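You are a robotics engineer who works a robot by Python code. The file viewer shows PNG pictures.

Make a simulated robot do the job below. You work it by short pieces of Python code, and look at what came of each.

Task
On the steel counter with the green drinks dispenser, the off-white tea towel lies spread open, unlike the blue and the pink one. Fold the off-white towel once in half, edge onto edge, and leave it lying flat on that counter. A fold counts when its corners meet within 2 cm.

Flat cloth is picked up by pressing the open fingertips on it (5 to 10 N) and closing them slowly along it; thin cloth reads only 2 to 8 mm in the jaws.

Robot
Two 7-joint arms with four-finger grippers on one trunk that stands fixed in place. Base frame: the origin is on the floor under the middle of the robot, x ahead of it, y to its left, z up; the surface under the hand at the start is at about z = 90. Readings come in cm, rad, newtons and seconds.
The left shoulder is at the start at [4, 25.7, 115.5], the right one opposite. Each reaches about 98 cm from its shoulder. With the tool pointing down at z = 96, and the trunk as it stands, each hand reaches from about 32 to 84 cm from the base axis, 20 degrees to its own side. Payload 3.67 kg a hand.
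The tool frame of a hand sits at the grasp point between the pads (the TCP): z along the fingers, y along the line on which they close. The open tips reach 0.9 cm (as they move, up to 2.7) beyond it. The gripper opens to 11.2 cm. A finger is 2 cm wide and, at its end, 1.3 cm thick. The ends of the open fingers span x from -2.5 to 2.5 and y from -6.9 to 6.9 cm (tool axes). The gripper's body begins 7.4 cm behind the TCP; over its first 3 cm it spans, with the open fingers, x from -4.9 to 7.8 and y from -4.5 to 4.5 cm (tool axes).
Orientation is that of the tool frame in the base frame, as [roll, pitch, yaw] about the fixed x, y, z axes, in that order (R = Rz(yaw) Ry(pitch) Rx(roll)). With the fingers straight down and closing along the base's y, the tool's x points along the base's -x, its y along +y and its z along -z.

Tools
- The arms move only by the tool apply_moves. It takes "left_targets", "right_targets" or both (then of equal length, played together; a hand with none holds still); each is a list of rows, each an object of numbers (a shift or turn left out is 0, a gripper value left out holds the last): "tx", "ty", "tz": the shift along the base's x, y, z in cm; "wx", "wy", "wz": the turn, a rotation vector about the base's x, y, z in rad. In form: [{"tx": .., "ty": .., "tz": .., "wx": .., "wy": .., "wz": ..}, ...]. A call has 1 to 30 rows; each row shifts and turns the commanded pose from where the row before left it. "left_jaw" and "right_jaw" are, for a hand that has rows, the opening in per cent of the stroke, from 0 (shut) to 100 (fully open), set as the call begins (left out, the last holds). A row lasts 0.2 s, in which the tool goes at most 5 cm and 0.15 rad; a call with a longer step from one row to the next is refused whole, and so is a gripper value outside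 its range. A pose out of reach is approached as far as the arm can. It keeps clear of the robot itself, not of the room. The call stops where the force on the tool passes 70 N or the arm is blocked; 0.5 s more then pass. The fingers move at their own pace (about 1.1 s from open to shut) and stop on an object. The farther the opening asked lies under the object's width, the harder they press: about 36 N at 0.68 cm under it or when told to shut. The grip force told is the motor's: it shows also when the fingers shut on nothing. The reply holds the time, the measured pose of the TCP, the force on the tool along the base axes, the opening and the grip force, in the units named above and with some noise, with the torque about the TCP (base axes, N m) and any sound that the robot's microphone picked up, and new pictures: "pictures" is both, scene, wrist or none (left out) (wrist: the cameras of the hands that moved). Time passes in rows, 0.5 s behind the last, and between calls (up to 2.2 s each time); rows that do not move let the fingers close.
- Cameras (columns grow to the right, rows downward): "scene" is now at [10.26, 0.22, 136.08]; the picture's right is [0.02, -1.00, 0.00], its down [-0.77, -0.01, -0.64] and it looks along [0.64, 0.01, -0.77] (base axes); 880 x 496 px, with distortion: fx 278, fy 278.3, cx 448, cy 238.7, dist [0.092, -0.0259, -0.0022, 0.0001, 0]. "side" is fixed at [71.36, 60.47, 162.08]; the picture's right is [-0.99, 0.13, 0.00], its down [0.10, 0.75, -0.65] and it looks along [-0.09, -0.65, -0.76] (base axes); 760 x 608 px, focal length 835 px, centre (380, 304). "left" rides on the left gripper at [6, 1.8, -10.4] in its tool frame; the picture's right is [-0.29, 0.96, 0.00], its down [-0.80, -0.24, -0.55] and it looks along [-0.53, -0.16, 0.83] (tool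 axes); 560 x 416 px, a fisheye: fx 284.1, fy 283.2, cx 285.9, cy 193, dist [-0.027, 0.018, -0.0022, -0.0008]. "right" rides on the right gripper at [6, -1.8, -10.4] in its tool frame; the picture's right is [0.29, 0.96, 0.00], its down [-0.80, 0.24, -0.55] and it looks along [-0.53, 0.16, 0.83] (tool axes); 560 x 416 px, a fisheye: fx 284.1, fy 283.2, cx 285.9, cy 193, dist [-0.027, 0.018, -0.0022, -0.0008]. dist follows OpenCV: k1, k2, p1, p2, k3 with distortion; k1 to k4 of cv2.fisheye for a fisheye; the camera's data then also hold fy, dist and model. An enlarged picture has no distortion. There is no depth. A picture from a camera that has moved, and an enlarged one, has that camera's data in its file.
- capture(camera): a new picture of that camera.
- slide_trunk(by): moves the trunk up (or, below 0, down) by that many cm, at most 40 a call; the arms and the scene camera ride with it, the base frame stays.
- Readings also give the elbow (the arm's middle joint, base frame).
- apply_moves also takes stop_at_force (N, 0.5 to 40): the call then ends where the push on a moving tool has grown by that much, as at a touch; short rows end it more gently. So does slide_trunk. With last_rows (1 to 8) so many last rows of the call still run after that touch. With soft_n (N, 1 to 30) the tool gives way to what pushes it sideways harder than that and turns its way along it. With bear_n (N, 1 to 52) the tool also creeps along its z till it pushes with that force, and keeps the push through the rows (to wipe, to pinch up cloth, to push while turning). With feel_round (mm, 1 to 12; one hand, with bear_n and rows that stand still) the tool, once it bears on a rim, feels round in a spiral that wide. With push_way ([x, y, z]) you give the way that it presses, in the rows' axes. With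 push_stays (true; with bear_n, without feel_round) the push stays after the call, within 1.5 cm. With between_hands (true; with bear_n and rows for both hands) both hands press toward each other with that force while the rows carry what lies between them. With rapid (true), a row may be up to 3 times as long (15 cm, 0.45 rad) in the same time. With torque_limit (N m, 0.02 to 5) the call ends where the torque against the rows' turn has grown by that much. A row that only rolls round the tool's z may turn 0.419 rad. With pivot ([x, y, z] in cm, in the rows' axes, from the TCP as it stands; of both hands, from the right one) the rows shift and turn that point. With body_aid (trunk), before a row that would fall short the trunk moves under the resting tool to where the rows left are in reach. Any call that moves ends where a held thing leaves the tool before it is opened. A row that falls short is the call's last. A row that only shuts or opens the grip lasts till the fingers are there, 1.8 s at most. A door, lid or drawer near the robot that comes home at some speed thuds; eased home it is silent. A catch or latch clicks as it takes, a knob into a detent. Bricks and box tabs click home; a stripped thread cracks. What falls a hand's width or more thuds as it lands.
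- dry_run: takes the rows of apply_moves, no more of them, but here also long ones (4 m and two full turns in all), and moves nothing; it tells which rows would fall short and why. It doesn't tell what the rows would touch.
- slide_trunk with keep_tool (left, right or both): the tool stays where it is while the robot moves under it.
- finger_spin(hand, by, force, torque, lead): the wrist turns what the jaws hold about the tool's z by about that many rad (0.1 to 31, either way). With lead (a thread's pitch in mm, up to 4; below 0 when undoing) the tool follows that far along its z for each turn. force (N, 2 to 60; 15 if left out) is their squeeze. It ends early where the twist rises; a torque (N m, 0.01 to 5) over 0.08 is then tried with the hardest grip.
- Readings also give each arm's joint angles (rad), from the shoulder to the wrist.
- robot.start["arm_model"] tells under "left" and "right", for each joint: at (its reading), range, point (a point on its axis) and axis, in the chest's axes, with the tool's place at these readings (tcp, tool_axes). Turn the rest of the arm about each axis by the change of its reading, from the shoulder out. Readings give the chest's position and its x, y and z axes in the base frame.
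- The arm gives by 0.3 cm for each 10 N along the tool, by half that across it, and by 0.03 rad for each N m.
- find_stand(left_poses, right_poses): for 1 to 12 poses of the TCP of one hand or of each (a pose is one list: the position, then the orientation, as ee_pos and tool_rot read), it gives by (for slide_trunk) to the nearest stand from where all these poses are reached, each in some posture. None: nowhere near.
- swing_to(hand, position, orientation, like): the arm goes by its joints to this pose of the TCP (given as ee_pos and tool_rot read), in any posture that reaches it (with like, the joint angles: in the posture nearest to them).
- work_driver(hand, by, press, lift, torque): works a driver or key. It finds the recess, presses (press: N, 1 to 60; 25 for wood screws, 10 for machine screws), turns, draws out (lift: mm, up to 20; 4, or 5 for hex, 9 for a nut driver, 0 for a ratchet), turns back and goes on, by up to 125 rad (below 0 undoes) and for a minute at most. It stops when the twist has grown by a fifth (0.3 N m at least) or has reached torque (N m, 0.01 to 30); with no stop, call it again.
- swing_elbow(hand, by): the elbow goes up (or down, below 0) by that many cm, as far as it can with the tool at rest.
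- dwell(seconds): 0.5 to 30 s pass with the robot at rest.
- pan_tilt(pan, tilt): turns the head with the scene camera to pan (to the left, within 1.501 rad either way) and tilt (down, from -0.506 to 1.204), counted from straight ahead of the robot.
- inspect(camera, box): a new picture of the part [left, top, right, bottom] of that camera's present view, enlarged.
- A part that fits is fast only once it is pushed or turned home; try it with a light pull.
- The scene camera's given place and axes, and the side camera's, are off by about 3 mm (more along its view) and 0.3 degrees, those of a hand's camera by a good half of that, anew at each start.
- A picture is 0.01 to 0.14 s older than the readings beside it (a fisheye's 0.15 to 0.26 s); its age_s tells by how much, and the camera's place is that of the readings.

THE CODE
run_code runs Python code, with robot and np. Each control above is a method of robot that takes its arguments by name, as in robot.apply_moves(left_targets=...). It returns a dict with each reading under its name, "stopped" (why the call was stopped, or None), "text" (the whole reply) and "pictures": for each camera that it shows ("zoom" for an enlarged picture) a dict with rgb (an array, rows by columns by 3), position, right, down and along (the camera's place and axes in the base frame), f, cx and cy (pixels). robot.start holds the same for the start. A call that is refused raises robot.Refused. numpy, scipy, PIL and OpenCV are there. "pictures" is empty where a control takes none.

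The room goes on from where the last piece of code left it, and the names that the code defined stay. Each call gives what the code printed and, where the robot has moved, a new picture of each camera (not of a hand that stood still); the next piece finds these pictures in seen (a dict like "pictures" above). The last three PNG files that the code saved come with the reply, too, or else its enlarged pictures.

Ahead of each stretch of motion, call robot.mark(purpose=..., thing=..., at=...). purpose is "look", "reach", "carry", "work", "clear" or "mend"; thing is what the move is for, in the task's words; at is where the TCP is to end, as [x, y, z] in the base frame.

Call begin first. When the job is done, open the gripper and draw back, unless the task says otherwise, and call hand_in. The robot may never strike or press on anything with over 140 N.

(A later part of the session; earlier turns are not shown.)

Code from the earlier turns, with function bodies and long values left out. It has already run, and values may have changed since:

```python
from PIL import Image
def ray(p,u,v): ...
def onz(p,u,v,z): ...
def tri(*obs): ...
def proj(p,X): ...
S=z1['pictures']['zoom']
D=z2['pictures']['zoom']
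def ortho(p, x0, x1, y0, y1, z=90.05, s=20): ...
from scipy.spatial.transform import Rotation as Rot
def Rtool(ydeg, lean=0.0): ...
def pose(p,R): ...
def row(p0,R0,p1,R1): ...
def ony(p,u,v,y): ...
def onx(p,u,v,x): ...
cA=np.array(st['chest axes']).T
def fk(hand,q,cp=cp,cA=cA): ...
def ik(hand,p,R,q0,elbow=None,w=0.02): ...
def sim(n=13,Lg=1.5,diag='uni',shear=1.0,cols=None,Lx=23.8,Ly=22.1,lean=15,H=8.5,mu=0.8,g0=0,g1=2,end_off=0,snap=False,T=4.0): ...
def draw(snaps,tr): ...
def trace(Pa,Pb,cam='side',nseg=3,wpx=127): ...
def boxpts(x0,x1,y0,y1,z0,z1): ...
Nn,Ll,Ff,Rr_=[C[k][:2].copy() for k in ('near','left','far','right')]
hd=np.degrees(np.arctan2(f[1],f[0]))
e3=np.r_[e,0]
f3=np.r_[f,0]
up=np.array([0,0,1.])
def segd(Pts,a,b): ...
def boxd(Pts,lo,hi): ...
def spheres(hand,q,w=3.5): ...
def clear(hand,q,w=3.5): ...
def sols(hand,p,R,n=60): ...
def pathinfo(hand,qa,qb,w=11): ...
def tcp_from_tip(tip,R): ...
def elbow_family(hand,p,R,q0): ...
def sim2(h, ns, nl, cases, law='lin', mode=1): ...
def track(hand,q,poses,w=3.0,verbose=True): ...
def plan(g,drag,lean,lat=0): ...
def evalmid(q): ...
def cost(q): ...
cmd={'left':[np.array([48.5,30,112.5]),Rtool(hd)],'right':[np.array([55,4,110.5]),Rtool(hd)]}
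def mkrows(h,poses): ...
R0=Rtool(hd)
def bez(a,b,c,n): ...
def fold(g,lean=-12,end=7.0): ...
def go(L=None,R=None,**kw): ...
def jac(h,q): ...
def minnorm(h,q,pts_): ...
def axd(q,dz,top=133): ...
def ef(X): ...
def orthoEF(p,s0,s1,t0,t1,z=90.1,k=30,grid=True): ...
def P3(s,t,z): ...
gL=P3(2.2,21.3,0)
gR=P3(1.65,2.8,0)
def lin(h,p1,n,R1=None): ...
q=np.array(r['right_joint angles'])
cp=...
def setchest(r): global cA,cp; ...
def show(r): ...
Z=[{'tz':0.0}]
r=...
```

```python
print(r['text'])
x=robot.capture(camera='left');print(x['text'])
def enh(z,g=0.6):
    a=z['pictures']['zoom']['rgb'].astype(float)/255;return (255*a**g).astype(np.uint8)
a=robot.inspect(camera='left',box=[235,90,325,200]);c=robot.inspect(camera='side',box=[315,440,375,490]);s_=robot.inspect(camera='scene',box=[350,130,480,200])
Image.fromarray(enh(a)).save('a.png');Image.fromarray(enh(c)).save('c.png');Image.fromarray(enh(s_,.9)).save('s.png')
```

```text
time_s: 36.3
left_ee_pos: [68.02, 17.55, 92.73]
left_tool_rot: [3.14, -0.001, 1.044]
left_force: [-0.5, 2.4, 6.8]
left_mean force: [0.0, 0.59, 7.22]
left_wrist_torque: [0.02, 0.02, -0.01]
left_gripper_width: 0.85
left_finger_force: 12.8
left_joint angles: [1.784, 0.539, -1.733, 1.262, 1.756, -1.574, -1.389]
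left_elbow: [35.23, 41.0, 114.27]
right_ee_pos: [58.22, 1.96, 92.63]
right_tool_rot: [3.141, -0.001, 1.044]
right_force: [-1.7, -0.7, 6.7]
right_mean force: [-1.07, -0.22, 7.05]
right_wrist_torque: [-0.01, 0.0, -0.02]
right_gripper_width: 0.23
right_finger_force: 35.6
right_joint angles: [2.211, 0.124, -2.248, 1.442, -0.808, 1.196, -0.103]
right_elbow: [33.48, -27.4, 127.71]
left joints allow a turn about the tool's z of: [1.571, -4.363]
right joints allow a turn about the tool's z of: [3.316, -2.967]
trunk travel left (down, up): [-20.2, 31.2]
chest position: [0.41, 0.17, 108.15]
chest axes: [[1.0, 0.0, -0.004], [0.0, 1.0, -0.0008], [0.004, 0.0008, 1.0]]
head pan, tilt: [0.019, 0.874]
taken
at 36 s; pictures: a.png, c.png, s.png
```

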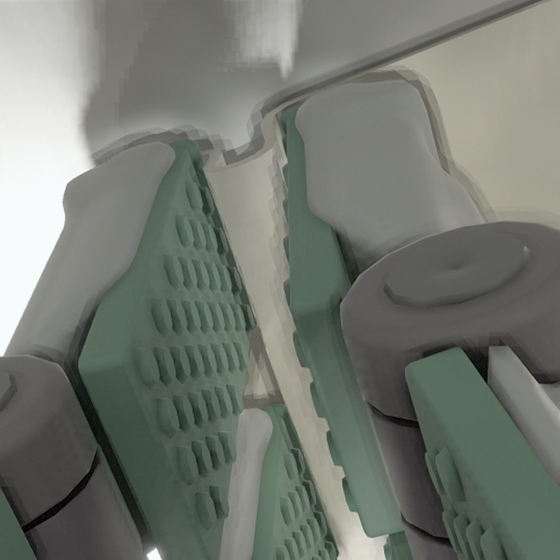

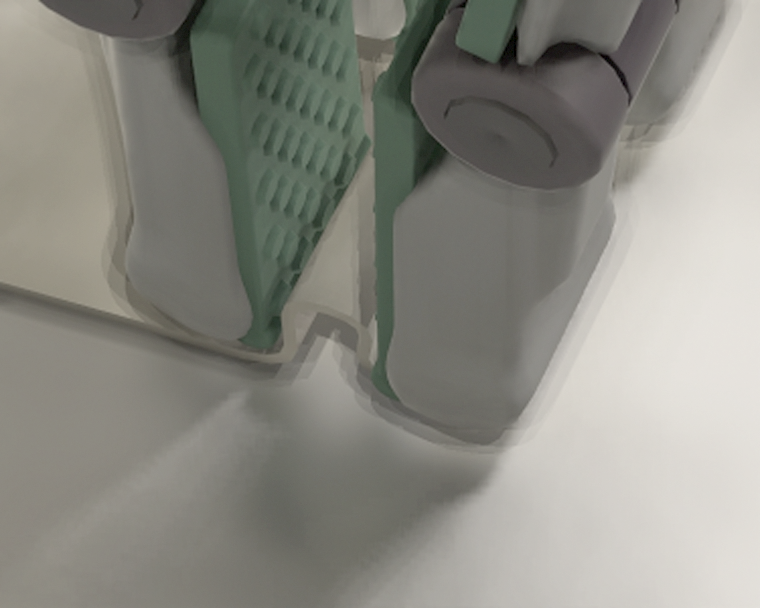

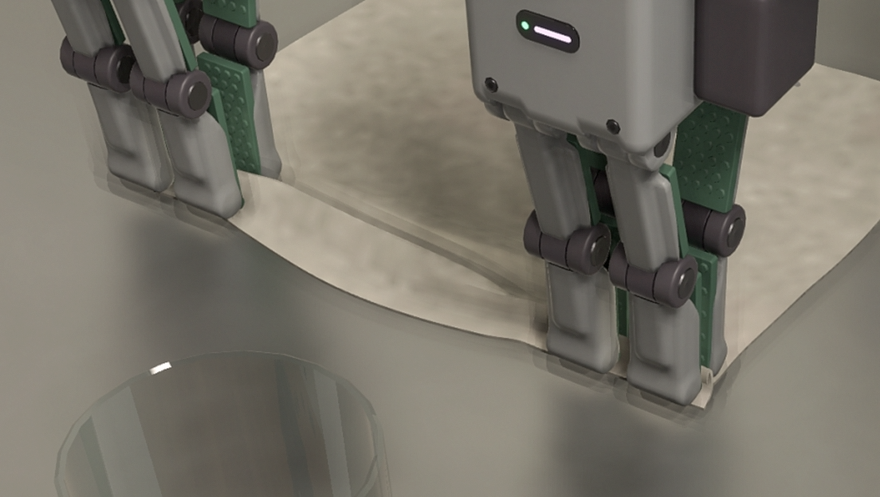

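```python
for h in cmd: cmd[h]=[np.array(r[h+'_ee_pos'])-up*0.2,R0]
hL=np.r_[cmd['left'][0][:2],0];hR=np.r_[cmd['right'][0][:2],0]
def both(path):
    # path of (s, tip height over the counter, lean, t)
    out=[]
    for g in (hL,hR):
        ps=[]
        for s,z,lean,t in path:
            R=Rtool(hd,lean);ps.append((tcp_from_tip(g+f3*s+e3*t+up*(89.95+z),R),R))
        out.append(ps)
    return out
robot.mark(purpose='work',thing='off-white tea towel',at=[float(x) for x in hL-f3*9.5+up*99.5])
L_,R_=both([(0,0.4,0,0),(-0.4,1.1,0,0),(-1.1,1.8,0,0),(-2.0,2.4,0,0.1),(-3,2.9,0,0.2)])
r=go(L_,R_,left_jaw=0,right_jaw=0);show(r)
a=robot.inspect(camera='left',box=[200,40,380,240]);b=robot.inspect(camera='scene',box=[330,110,510,215]);c=robot.inspect(camera='side',box=[240,360,440,520])
```

```text
left st [-0.73 21.61] z 95.38 rot [3.14, 0.001, 1.044] F [-0.1, 0.0, -0.2] T [-0.01, 0.02, 0.0] w 0.82 g 11.8
right st [-1.41  3.05] z 95.36 rot [3.141, 0.001, 1.044] F [-0.5, -0.5, -0.2] T [0.02, 0.0, -0.04] w 0.23 g 35.6
  qR [ 2.27  0.12 -2.21  1.49 -0.79  1.22 -0.05] axis dist [10.4, 12.6, 11.7] stopped None t 37.9
at 38 s; pictures: scene, right, left, side, 060_zoom.png, 061_zoom.png, 062_zoom.png
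```

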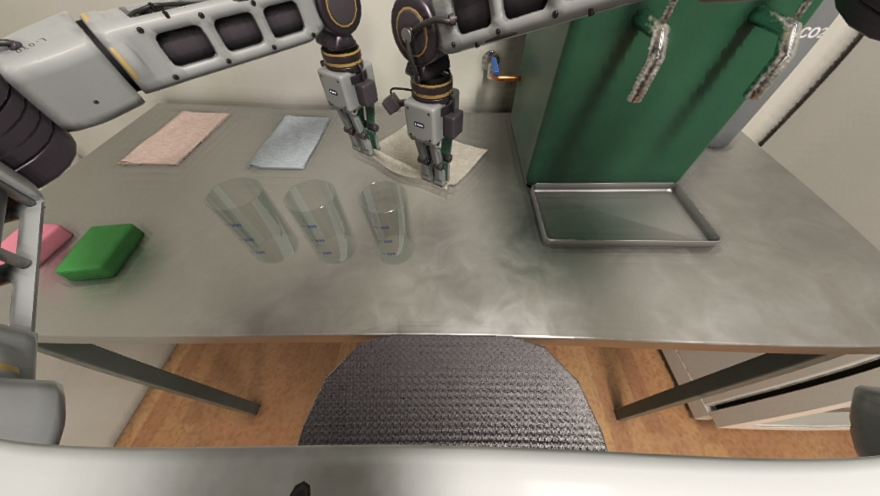

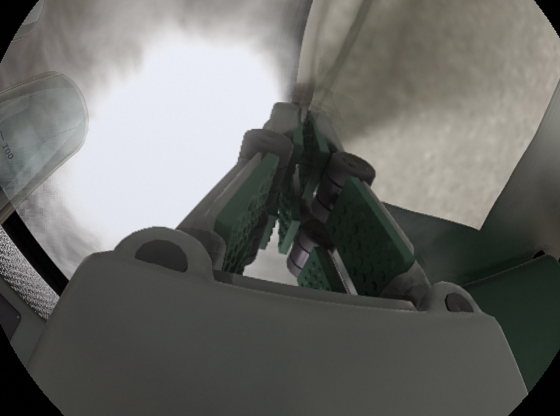

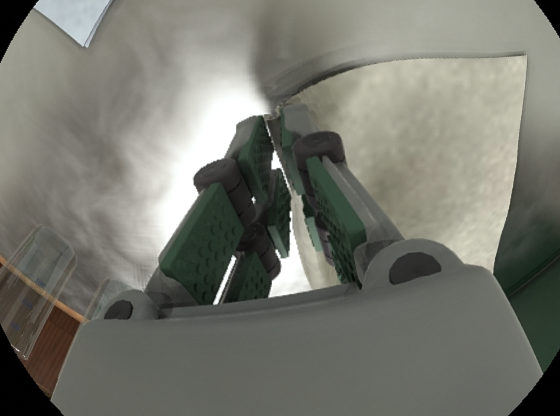

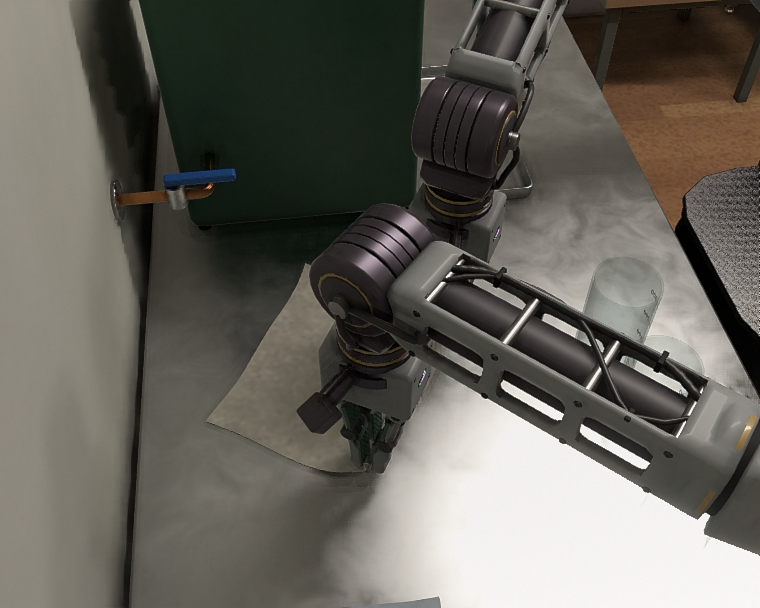

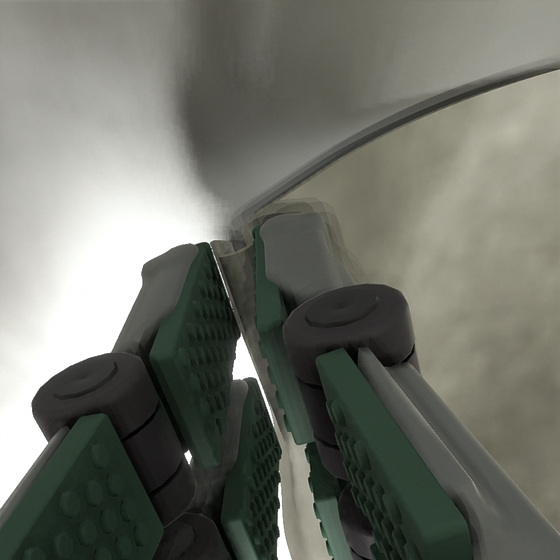

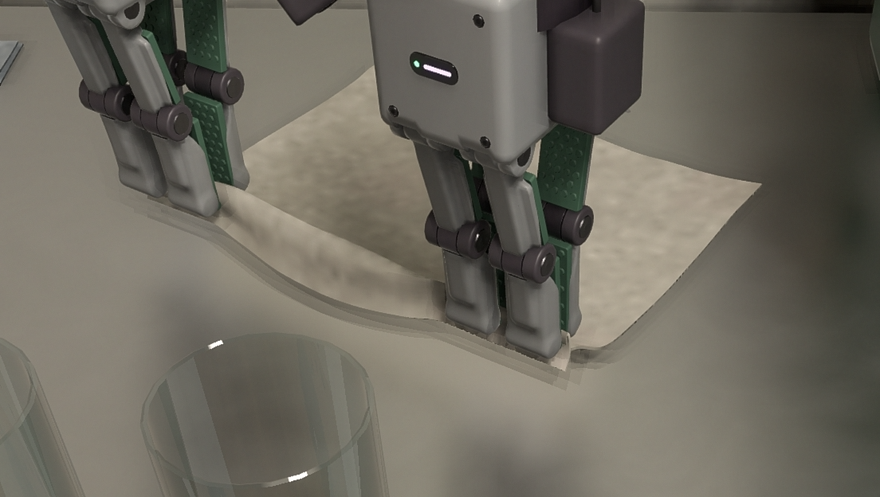

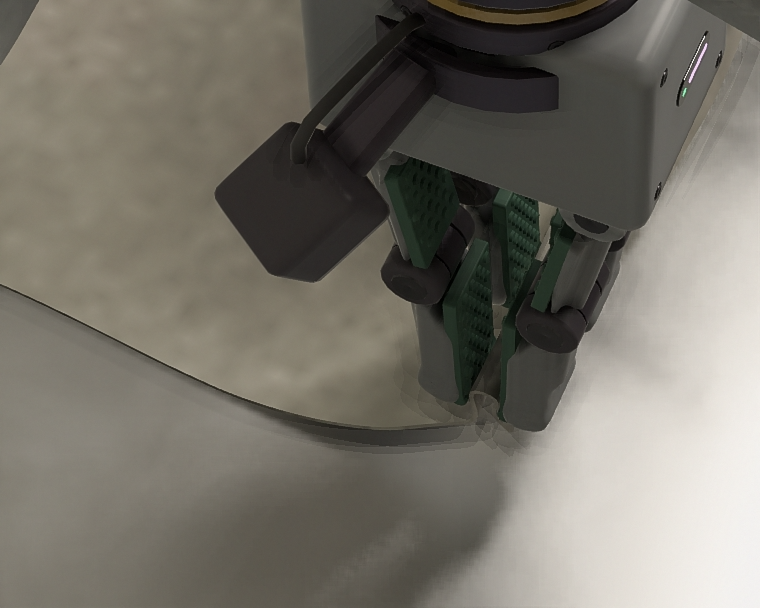

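```python
L_,R_=both([(-4.2,3.4,0,.3),(-5.4,3.9,0,.45),(-6.6,4.4,0,.6),(-7.7,4.9,0,.75),(-8.6,5.5,0,.9),(-9.1,6.2,0,1),(-9.1,6.9,0,1),(-8.6,7.5,0,1),(-7.6,8.0,-.5,1),(-6.4,8.3,-1.2,1),(-5.2,8.4,-2,1)])
r=go(L_,R_);show(r)
b=robot.inspect(camera='scene',box=[330,100,510,215]);c=robot.inspect(camera='side',box=[230,270,530,510])
```

```text
left st [-3.03 22.38] z 100.99 rot [3.112, -0.001, 1.043] F [-0.7, 0.1, -0.3] T [0.01, -0.02, -0.02] w 0.82 g 12.7
right st [-3.83  3.84] z 101.15 rot [3.104, 0.001, 1.041] F [-0.7, 1.4, 0.2] T [0.03, -0.03, 0.02] w 0.23 g 35.3
  qR [ 2.35  0.1  -2.15  1.48 -0.76  1.3  -0.02] axis dist [13.2, 17.2, 14.7] stopped None t 40.7
at 41 s; pictures: scene, right, left, side, 065_zoom.png, 066_zoom.png
```

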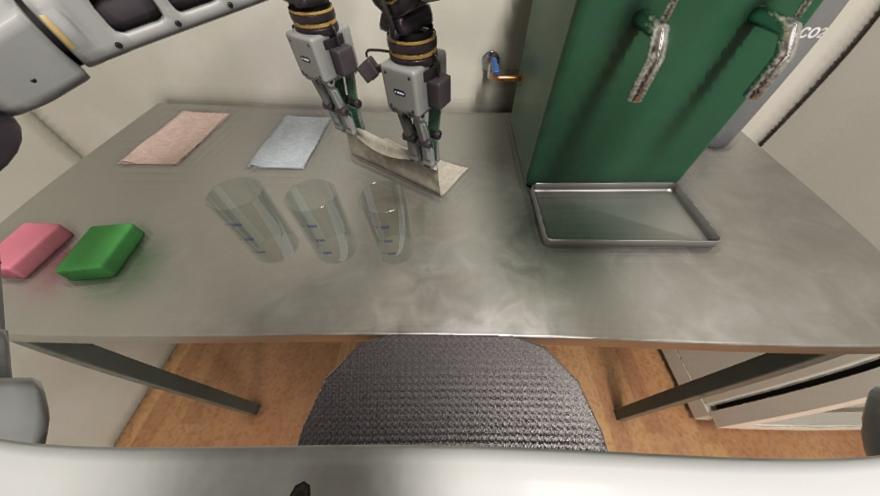

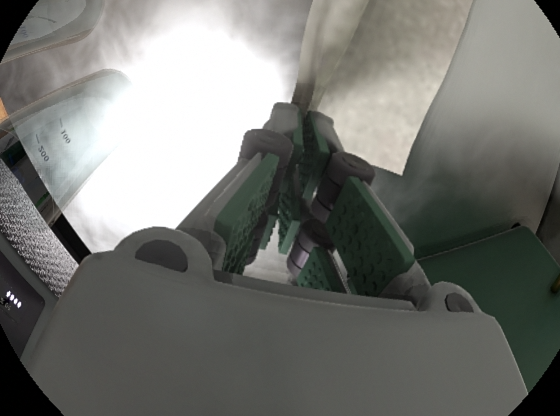

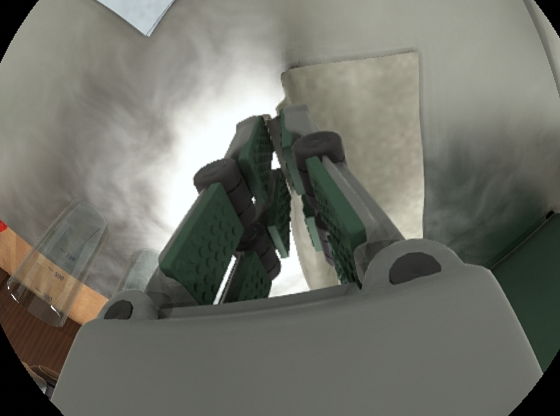

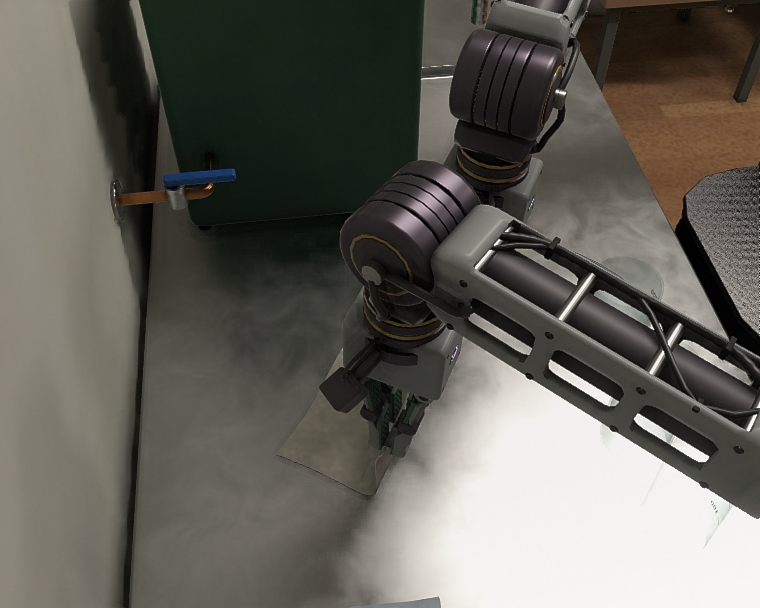

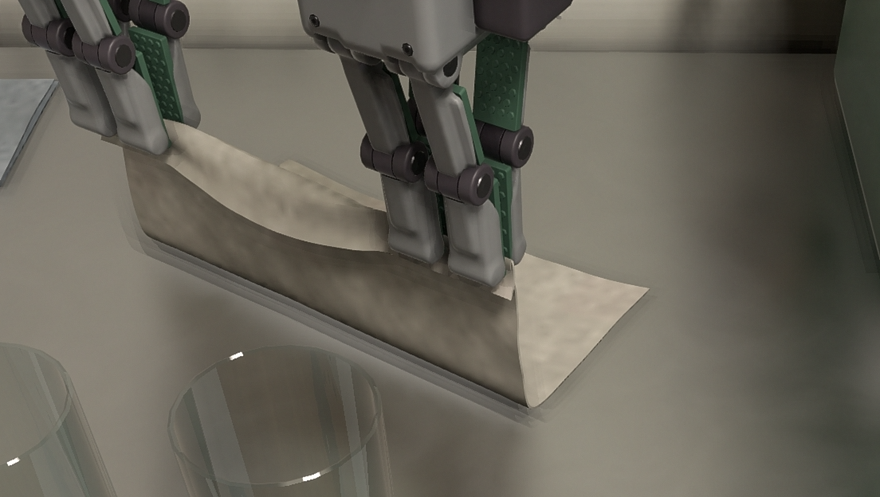

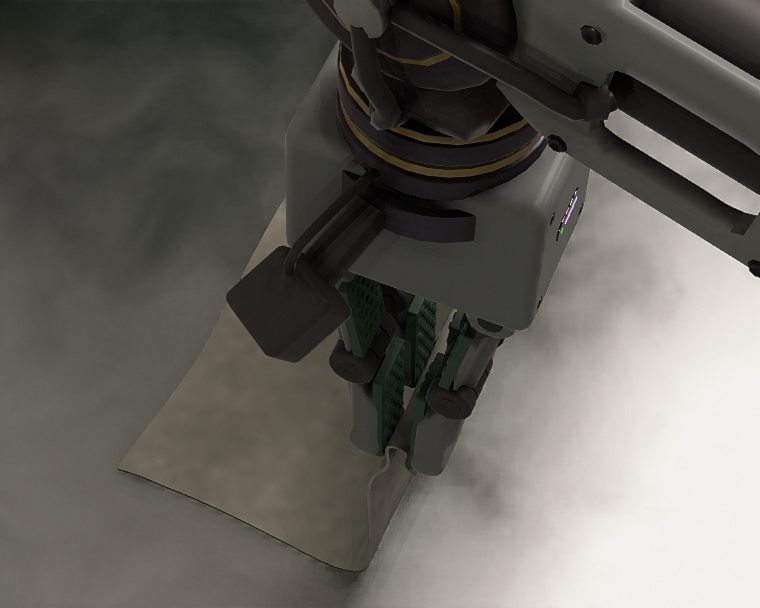

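```python
Sb=b['pictures']['zoom'];Dc=c['pictures']['zoom']
print('F side',ef(onz(Dc,118,469,90.1)),'F scene',ef(onz(Sb,286,159,90.1)),'F left',ef(onz(seen['left'],418,52,90.1)))
print('R scene',ef(onz(Sb,650,289,90.1)),'R right',ef(onz(seen['right'],402,176,90.1)))
print('ref F side',ef(onz(D,72,395,90.1)),'ref R scene',ef(onz(S,695,196,90.1)))
print('crease L',ef(onz(Dc,360,571,90.6)),'crease R',ef(onz(Sb,531,406,90.6)))
print(ef(hL),ef(hR))
a1=robot.inspect(camera='scene',box=[415,150,455,180]);a2=robot.inspect(camera='side',box=[355,425,415,475])
Image.fromarray(enh(a1,.8)).save('a.png');Image.fromarray(enh(a2,.55)).save('b.png')
Image.fromarray(np.hstack([orthoEF(p,-8,12,-3,29,k=22) for p in (seen['left'],seen['right'],Sb)])).save('o.png')
```

```text
F side [ 9.06 24.82] F scene [ 8.44 24.87] F left [ 8.98 24.4 ]
R scene [8.57 0.93] R right [9.   0.74]
ref F side [22.29 23.51] ref R scene [21.87 -0.15]
crease L [-1.44 25.47] crease R [-2.73  1.06]
[ 2.09 21.32] [1.48 2.92]
at 41 s; pictures: a.png, b.png, o.png
```

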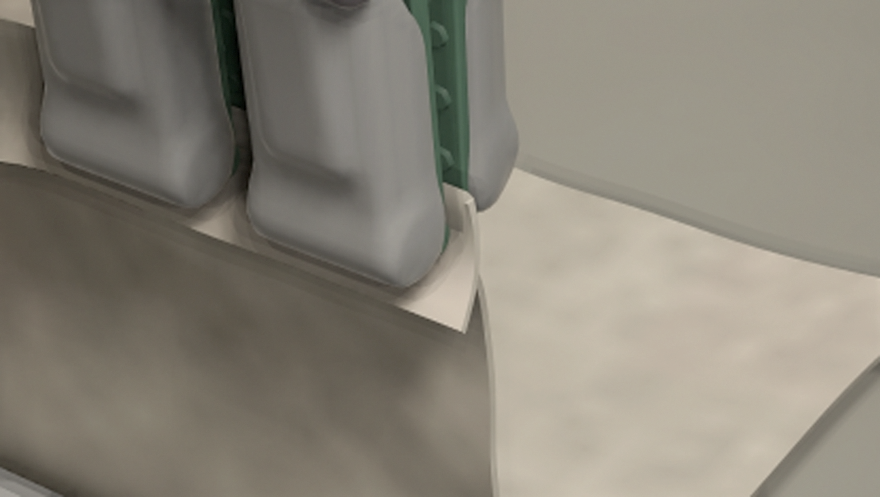

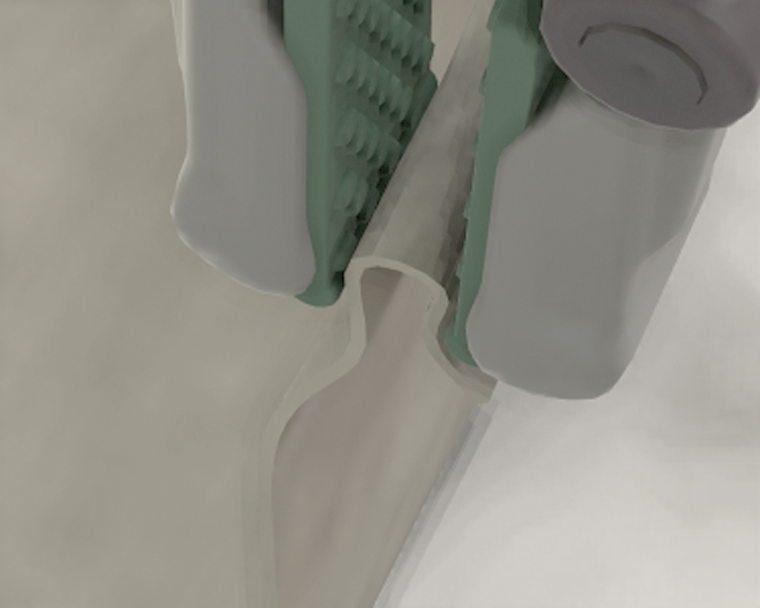

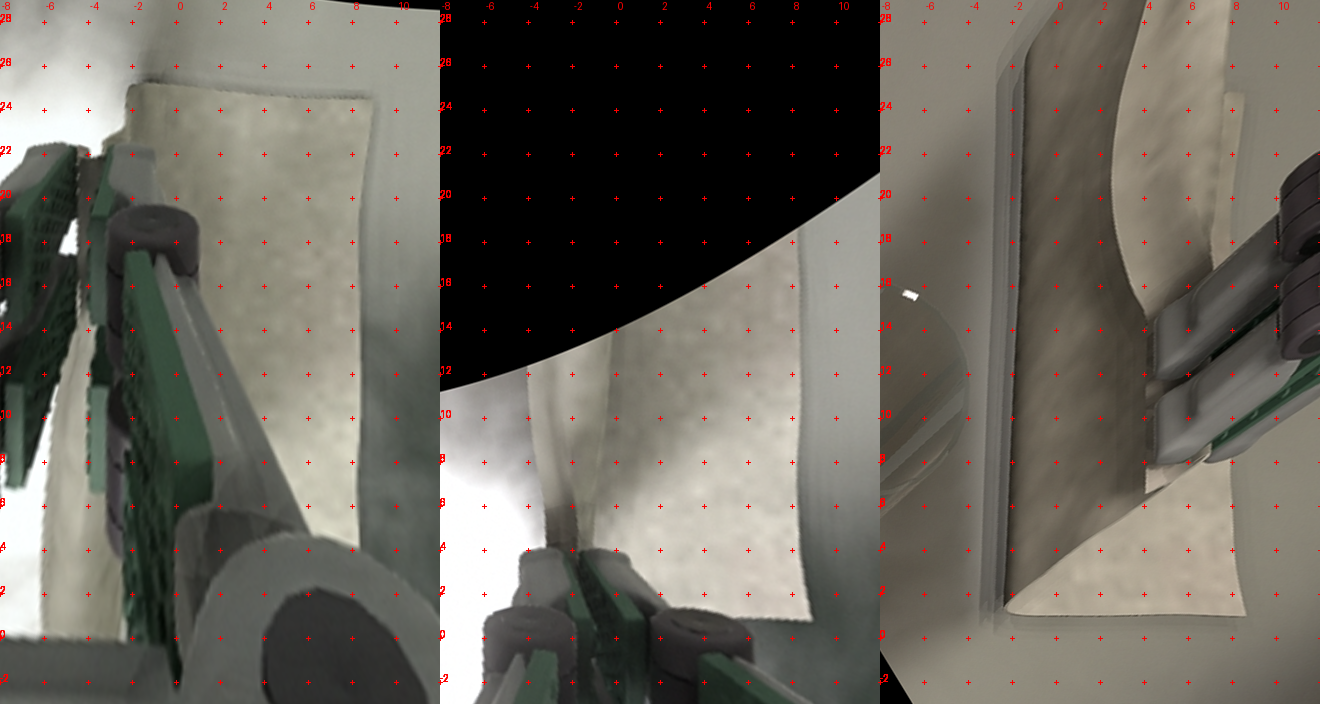

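```python
def both2(path,dL=0.0,dR=0.0,tL=22.25,tR=3.8):
    out=[]
    for ds,t in ((dL,tL),(dR,tR)):
        ps=[]
        for s,z,lean in path:
            R=Rtool(hd,lean);ps.append((tcp_from_tip(P3(s+ds,t,89.95+z),R),R))
        out.append(ps)
    return out
def minnorm2(h,q,ps):
    q=q.copy();out=[];off=np.array(r[h+'_ee_pos'])-fk(h,q)[0]
    for p,R in ps:
        for _ in range(4):
            a,B,_p=fk(h,q);q=q+np.linalg.pinv(jac(h,q))@np.r_[p-off-a,Rot.from_matrix(R@B.T).as_rotvec()]
        out.append(q)
    return out
arc=[(-2.5,8.35),(-1.3,8.1),(0,7.65),(1.3,6.95),(2.5,6.1),(3.6,5.05),(4.5,3.95),(5.2,2.85),(5.7,1.9),(5.95,1.3),(6.05,1.0)]
for lean in (-6,-10,-14):
    path=[(s,z,-2+(lean+2)*min(1,(i+1)/9)) for i,(s,z) in enumerate(arc)]+[(7.2,1.5,lean),(7.2,4,lean),(5,9,lean)]
    L_,R_=both2(path,dL=-.15)
    qs=minnorm2('right',np.array(r['right_joint angles']),R_)
    print(lean,[(round(q[2],2),axd(q,0)) for q in qs[-5:]])
print(robot.dry_run(left_targets=mkrows('left',L_),right_targets=mkrows('right',R_))['text'])
```

```text
-6 [(np.float64(-2.27), [8.5, 10.3, 8.7]), (np.float64(-2.28), [8.4, 10.1, 8.6]), (np.float64(-2.28), [7.9, 9.8, 7.8]), (np.float64(-2.26), [8.2, 10.9, 8.0]), (np.float64(-2.22), [9.8, 14.4, 9.8])]
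-10 [(np.float64(-2.29), [9.8, 11.5, 10.1]), (np.float64(-2.3), [9.7, 11.4, 10.0]), (np.float64(-2.3), [9.1, 11.0, 9.2]), (np.float64(-2.28), [9.4, 12.1, 9.4]), (np.float64(-2.23), [11.0, 15.4, 11.2])]
-14 [(np.float64(-2.32), [11.1, 12.8, 11.6]), (np.float64(-2.32), [11.0, 12.7, 11.5]), (np.float64(-2.32), [10.4, 12.2, 10.7]), (np.float64(-2.3), [10.6, 13.3, 10.8]), (np.float64(-2.25), [12.3, 16.6, 12.7])]
every row is in reach
at 41 s; pictures: scene, side
```

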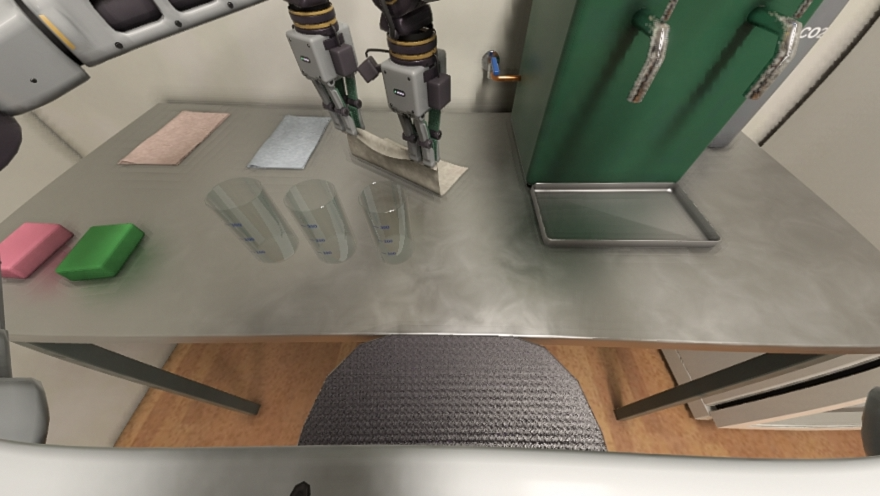

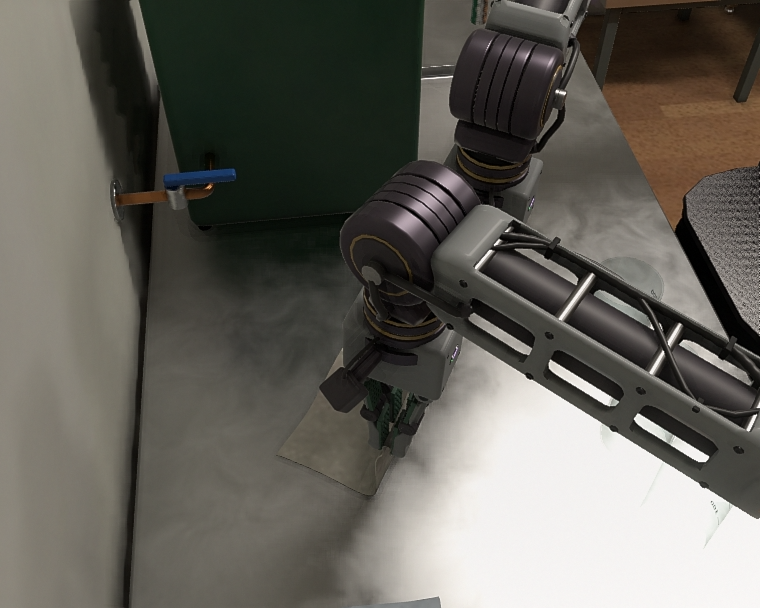

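```python
lean=-8
arc=[(-2.5,8.35),(-1.3,8.1),(0,7.6),(1.3,6.85),(2.5,5.95),(3.55,4.9),(4.4,3.8),(5.1,2.75),(5.55,1.9),(5.8,1.35),(5.9,1.05)]
path=[(s,z,-2+(lean+2)*min(1,(i+1)/7)) for i,(s,z) in enumerate(arc)]
L_,R_=both2(path,dL=-.1,tL=22.22,tR=3.82)
robot.mark(purpose='work',thing='off-white tea towel',at=[float(x) for x in L_[-1][0]])
r=go(L_,R_);show(r)
b=robot.inspect(camera='scene',box=[335,105,495,205]);c=robot.inspect(camera='side',box=[250,390,410,510])
Image.fromarray(enh(b,.9)).save('a.png');Image.fromarray(enh(c,.6)).save('b.png')
```

```text
left st [ 5.61 22.25] z 93.71 rot [3.002, 0.0, 1.043] F [1.1, 0.3, -1.0] T [0.04, 0.0, 0.02] w 0.82 g 12.7
right st [5.86 3.74] z 93.52 rot [3.003, 0.0, 1.039] F [-0.6, 0.4, 0.0] T [0.03, 0.03, -0.05] w 0.23 g 36.1
  qR [ 2.2   0.11 -2.24  1.38 -0.95  1.21 -0.08] axis dist [8.3, 9.9, 8.9] stopped None t 43.5
at 44 s; pictures: scene, right, left, side, a.png, b.png
```

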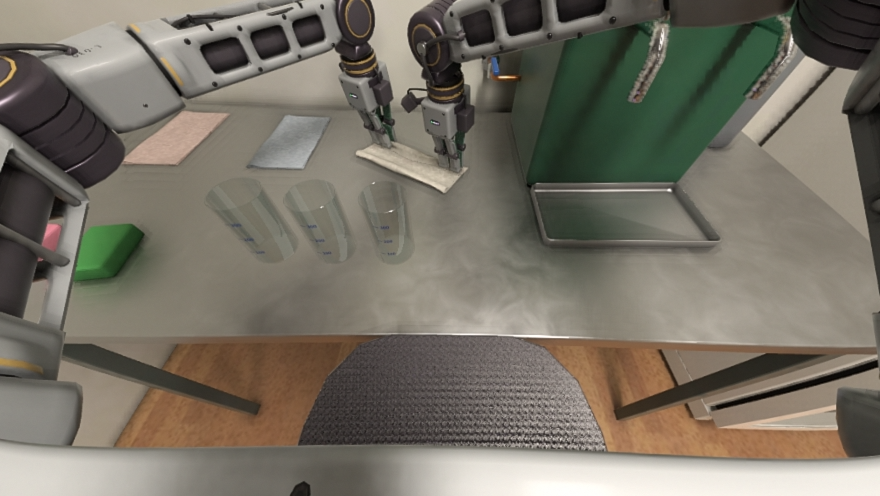

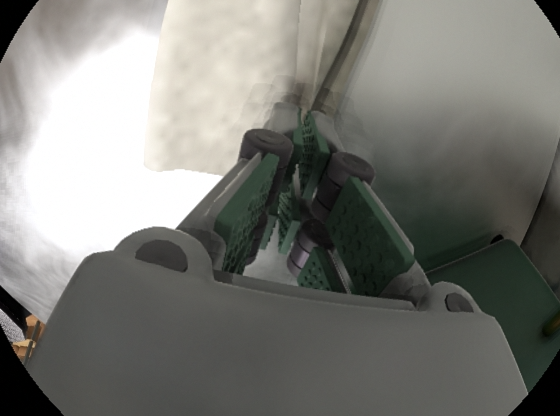

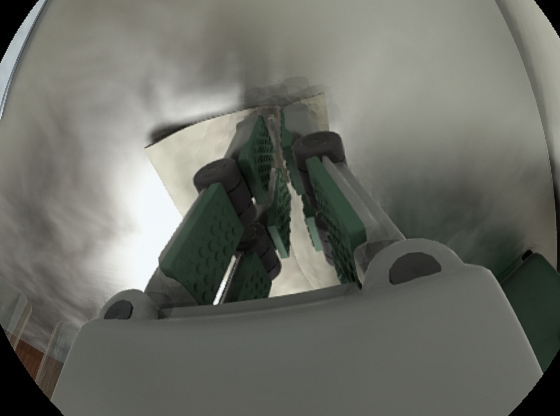

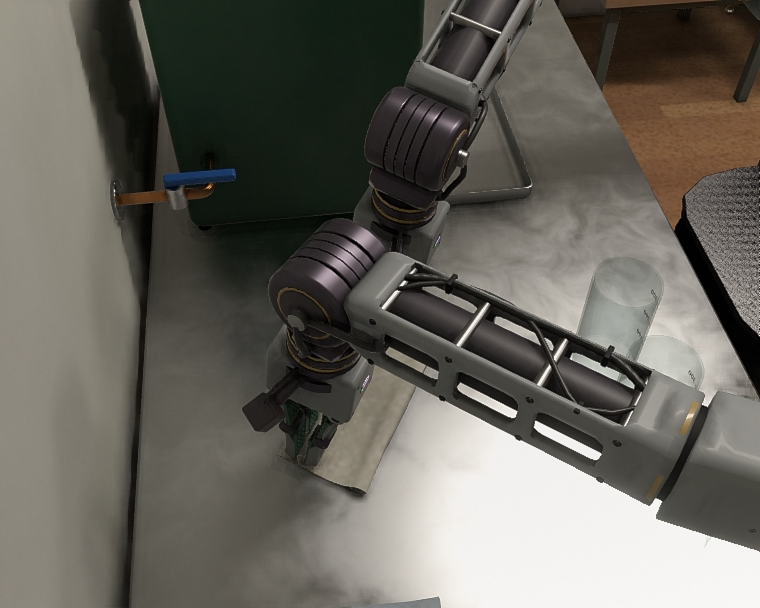

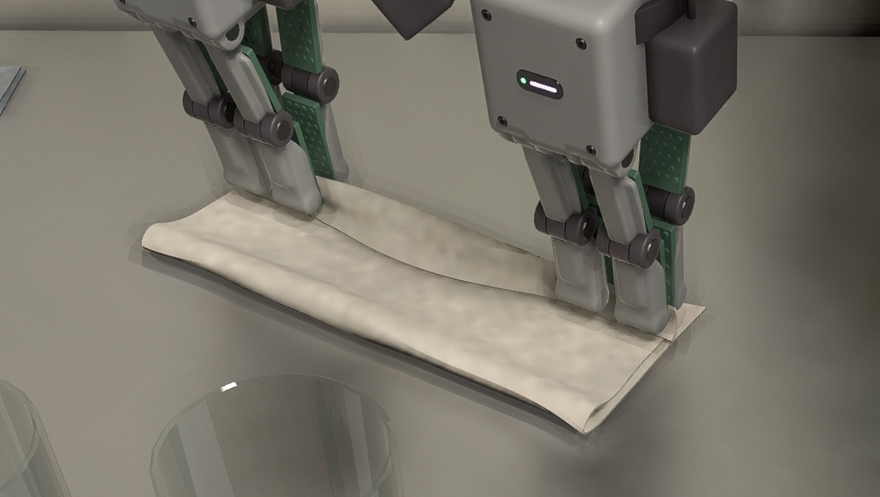

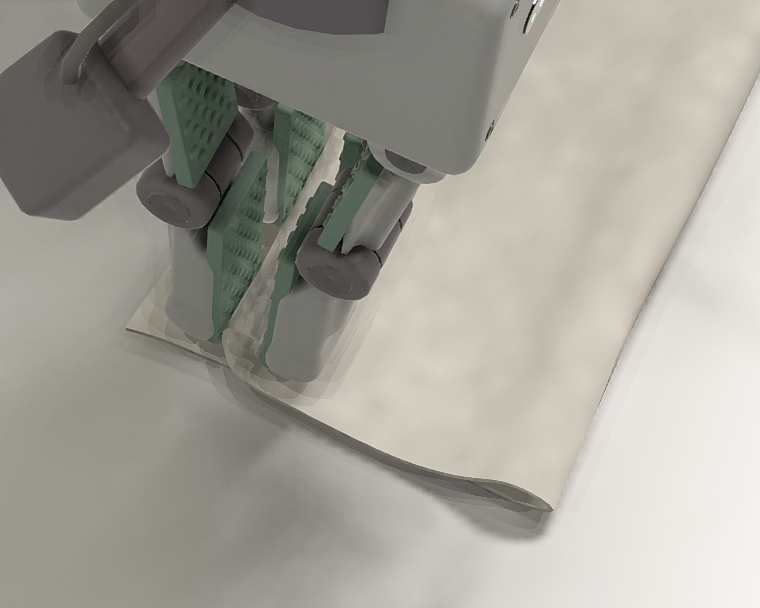

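```python
L_,R_=both2([(6.3,1.15,lean),(6.7,1.25,lean)],dL=-.1,tL=22.22,tR=3.82)
robot.mark(purpose='clear',thing='off-white tea towel',at=[float(x) for x in L_[-1][0]])
r=go(L_,R_,left_jaw=18,right_jaw=16);show(r)
b=robot.inspect(camera='scene',box=[335,105,495,205]);c=robot.inspect(camera='side',box=[250,410,370,500])
Image.fromarray(enh(b,.9)).save('a.png');Image.fromarray(enh(c,.6)).save('b.png')
```

```text
left st [ 6.33 22.41] z 93.9 rot [3.004, 0.002, 1.041] F [-0.3, -0.4, 0.0] T [0.0, 0.01, 0.01] w 1.99 g 0.0
right st [6.62 3.72] z 93.9 rot [3.005, 0.001, 1.04] F [-0.3, 0.4, -1.2] T [0.01, 0.02, -0.02] w 1.85 g 0.2
  qR [ 2.19  0.11 -2.24  1.36 -0.95  1.22 -0.1 ] axis dist [7.9, 9.6, 8.3] stopped None t 44.3
at 44 s; pictures: scene, right, left, side, a.png, b.png
```

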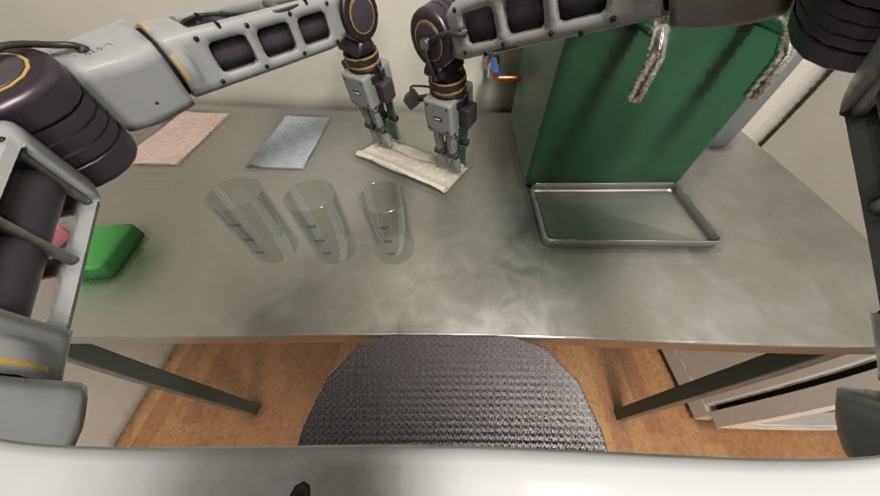

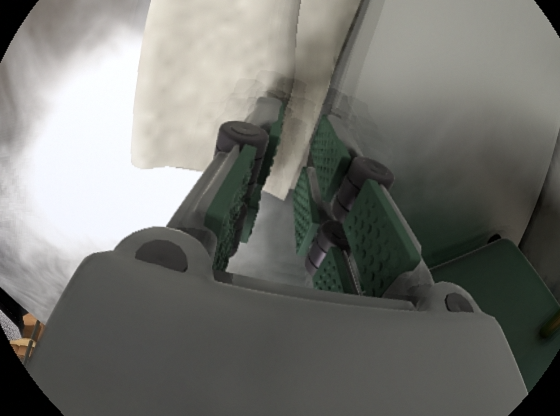

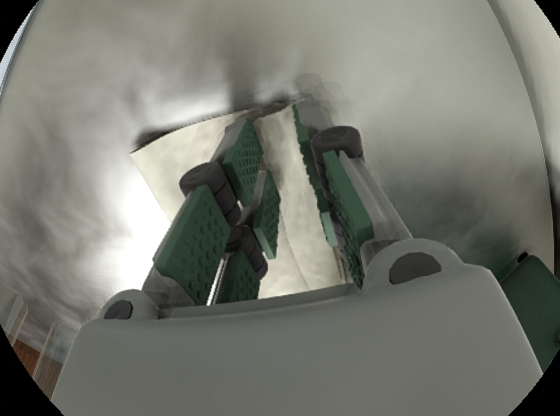

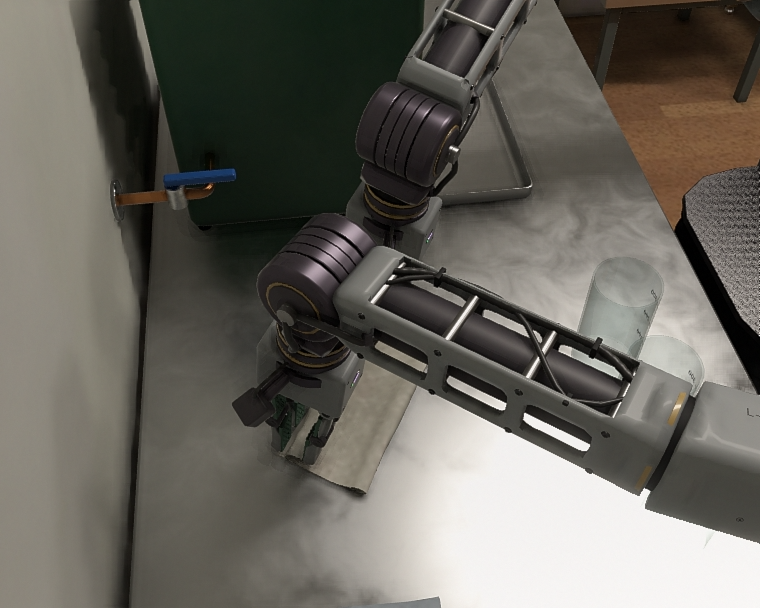

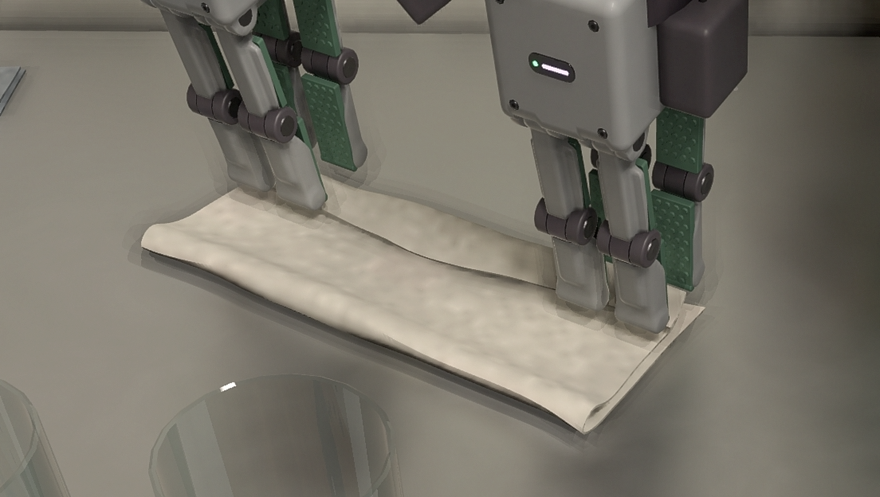

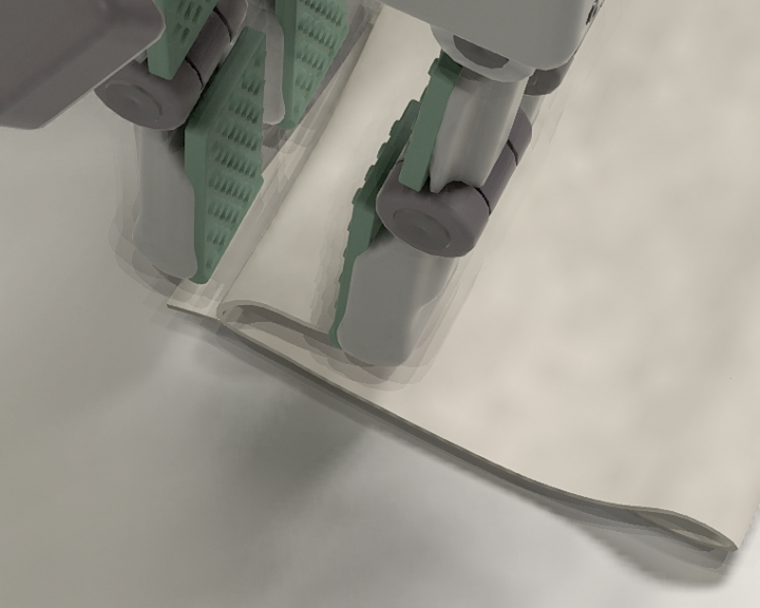

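```python
L_,R_=both2([(6.85,1.35,lean),(7.0,1.45,lean)],dL=-.1,tL=22.22,tR=3.82)
r=go(L_,R_,left_jaw=48,right_jaw=48);show(r)
b=robot.inspect(camera='scene',box=[335,105,495,205]);c=robot.inspect(camera='side',box=[250,410,370,500])
Image.fromarray(enh(b,.9)).save('a.png');Image.fromarray(enh(c,.6)).save('b.png')
```

```text
left st [ 6.79 22.25] z 94.01 rot [3.005, 0.004, 1.041] F [-0.5, 0.3, -0.3] T [-0.02, 0.03, -0.01] w 5.31 g 0.1
right st [6.77 3.67] z 94.13 rot [3.005, 0.002, 1.04] F [-0.1, 0.0, -0.7] T [0.0, -0.02, 0.0] w 5.3 g 0.1
  qR [ 2.19  0.11 -2.24  1.35 -0.95  1.23 -0.1 ] axis dist [7.9, 9.6, 8.2] stopped None t 45.0
at 45 s; pictures: scene, right, left, side, a.png, b.png
```

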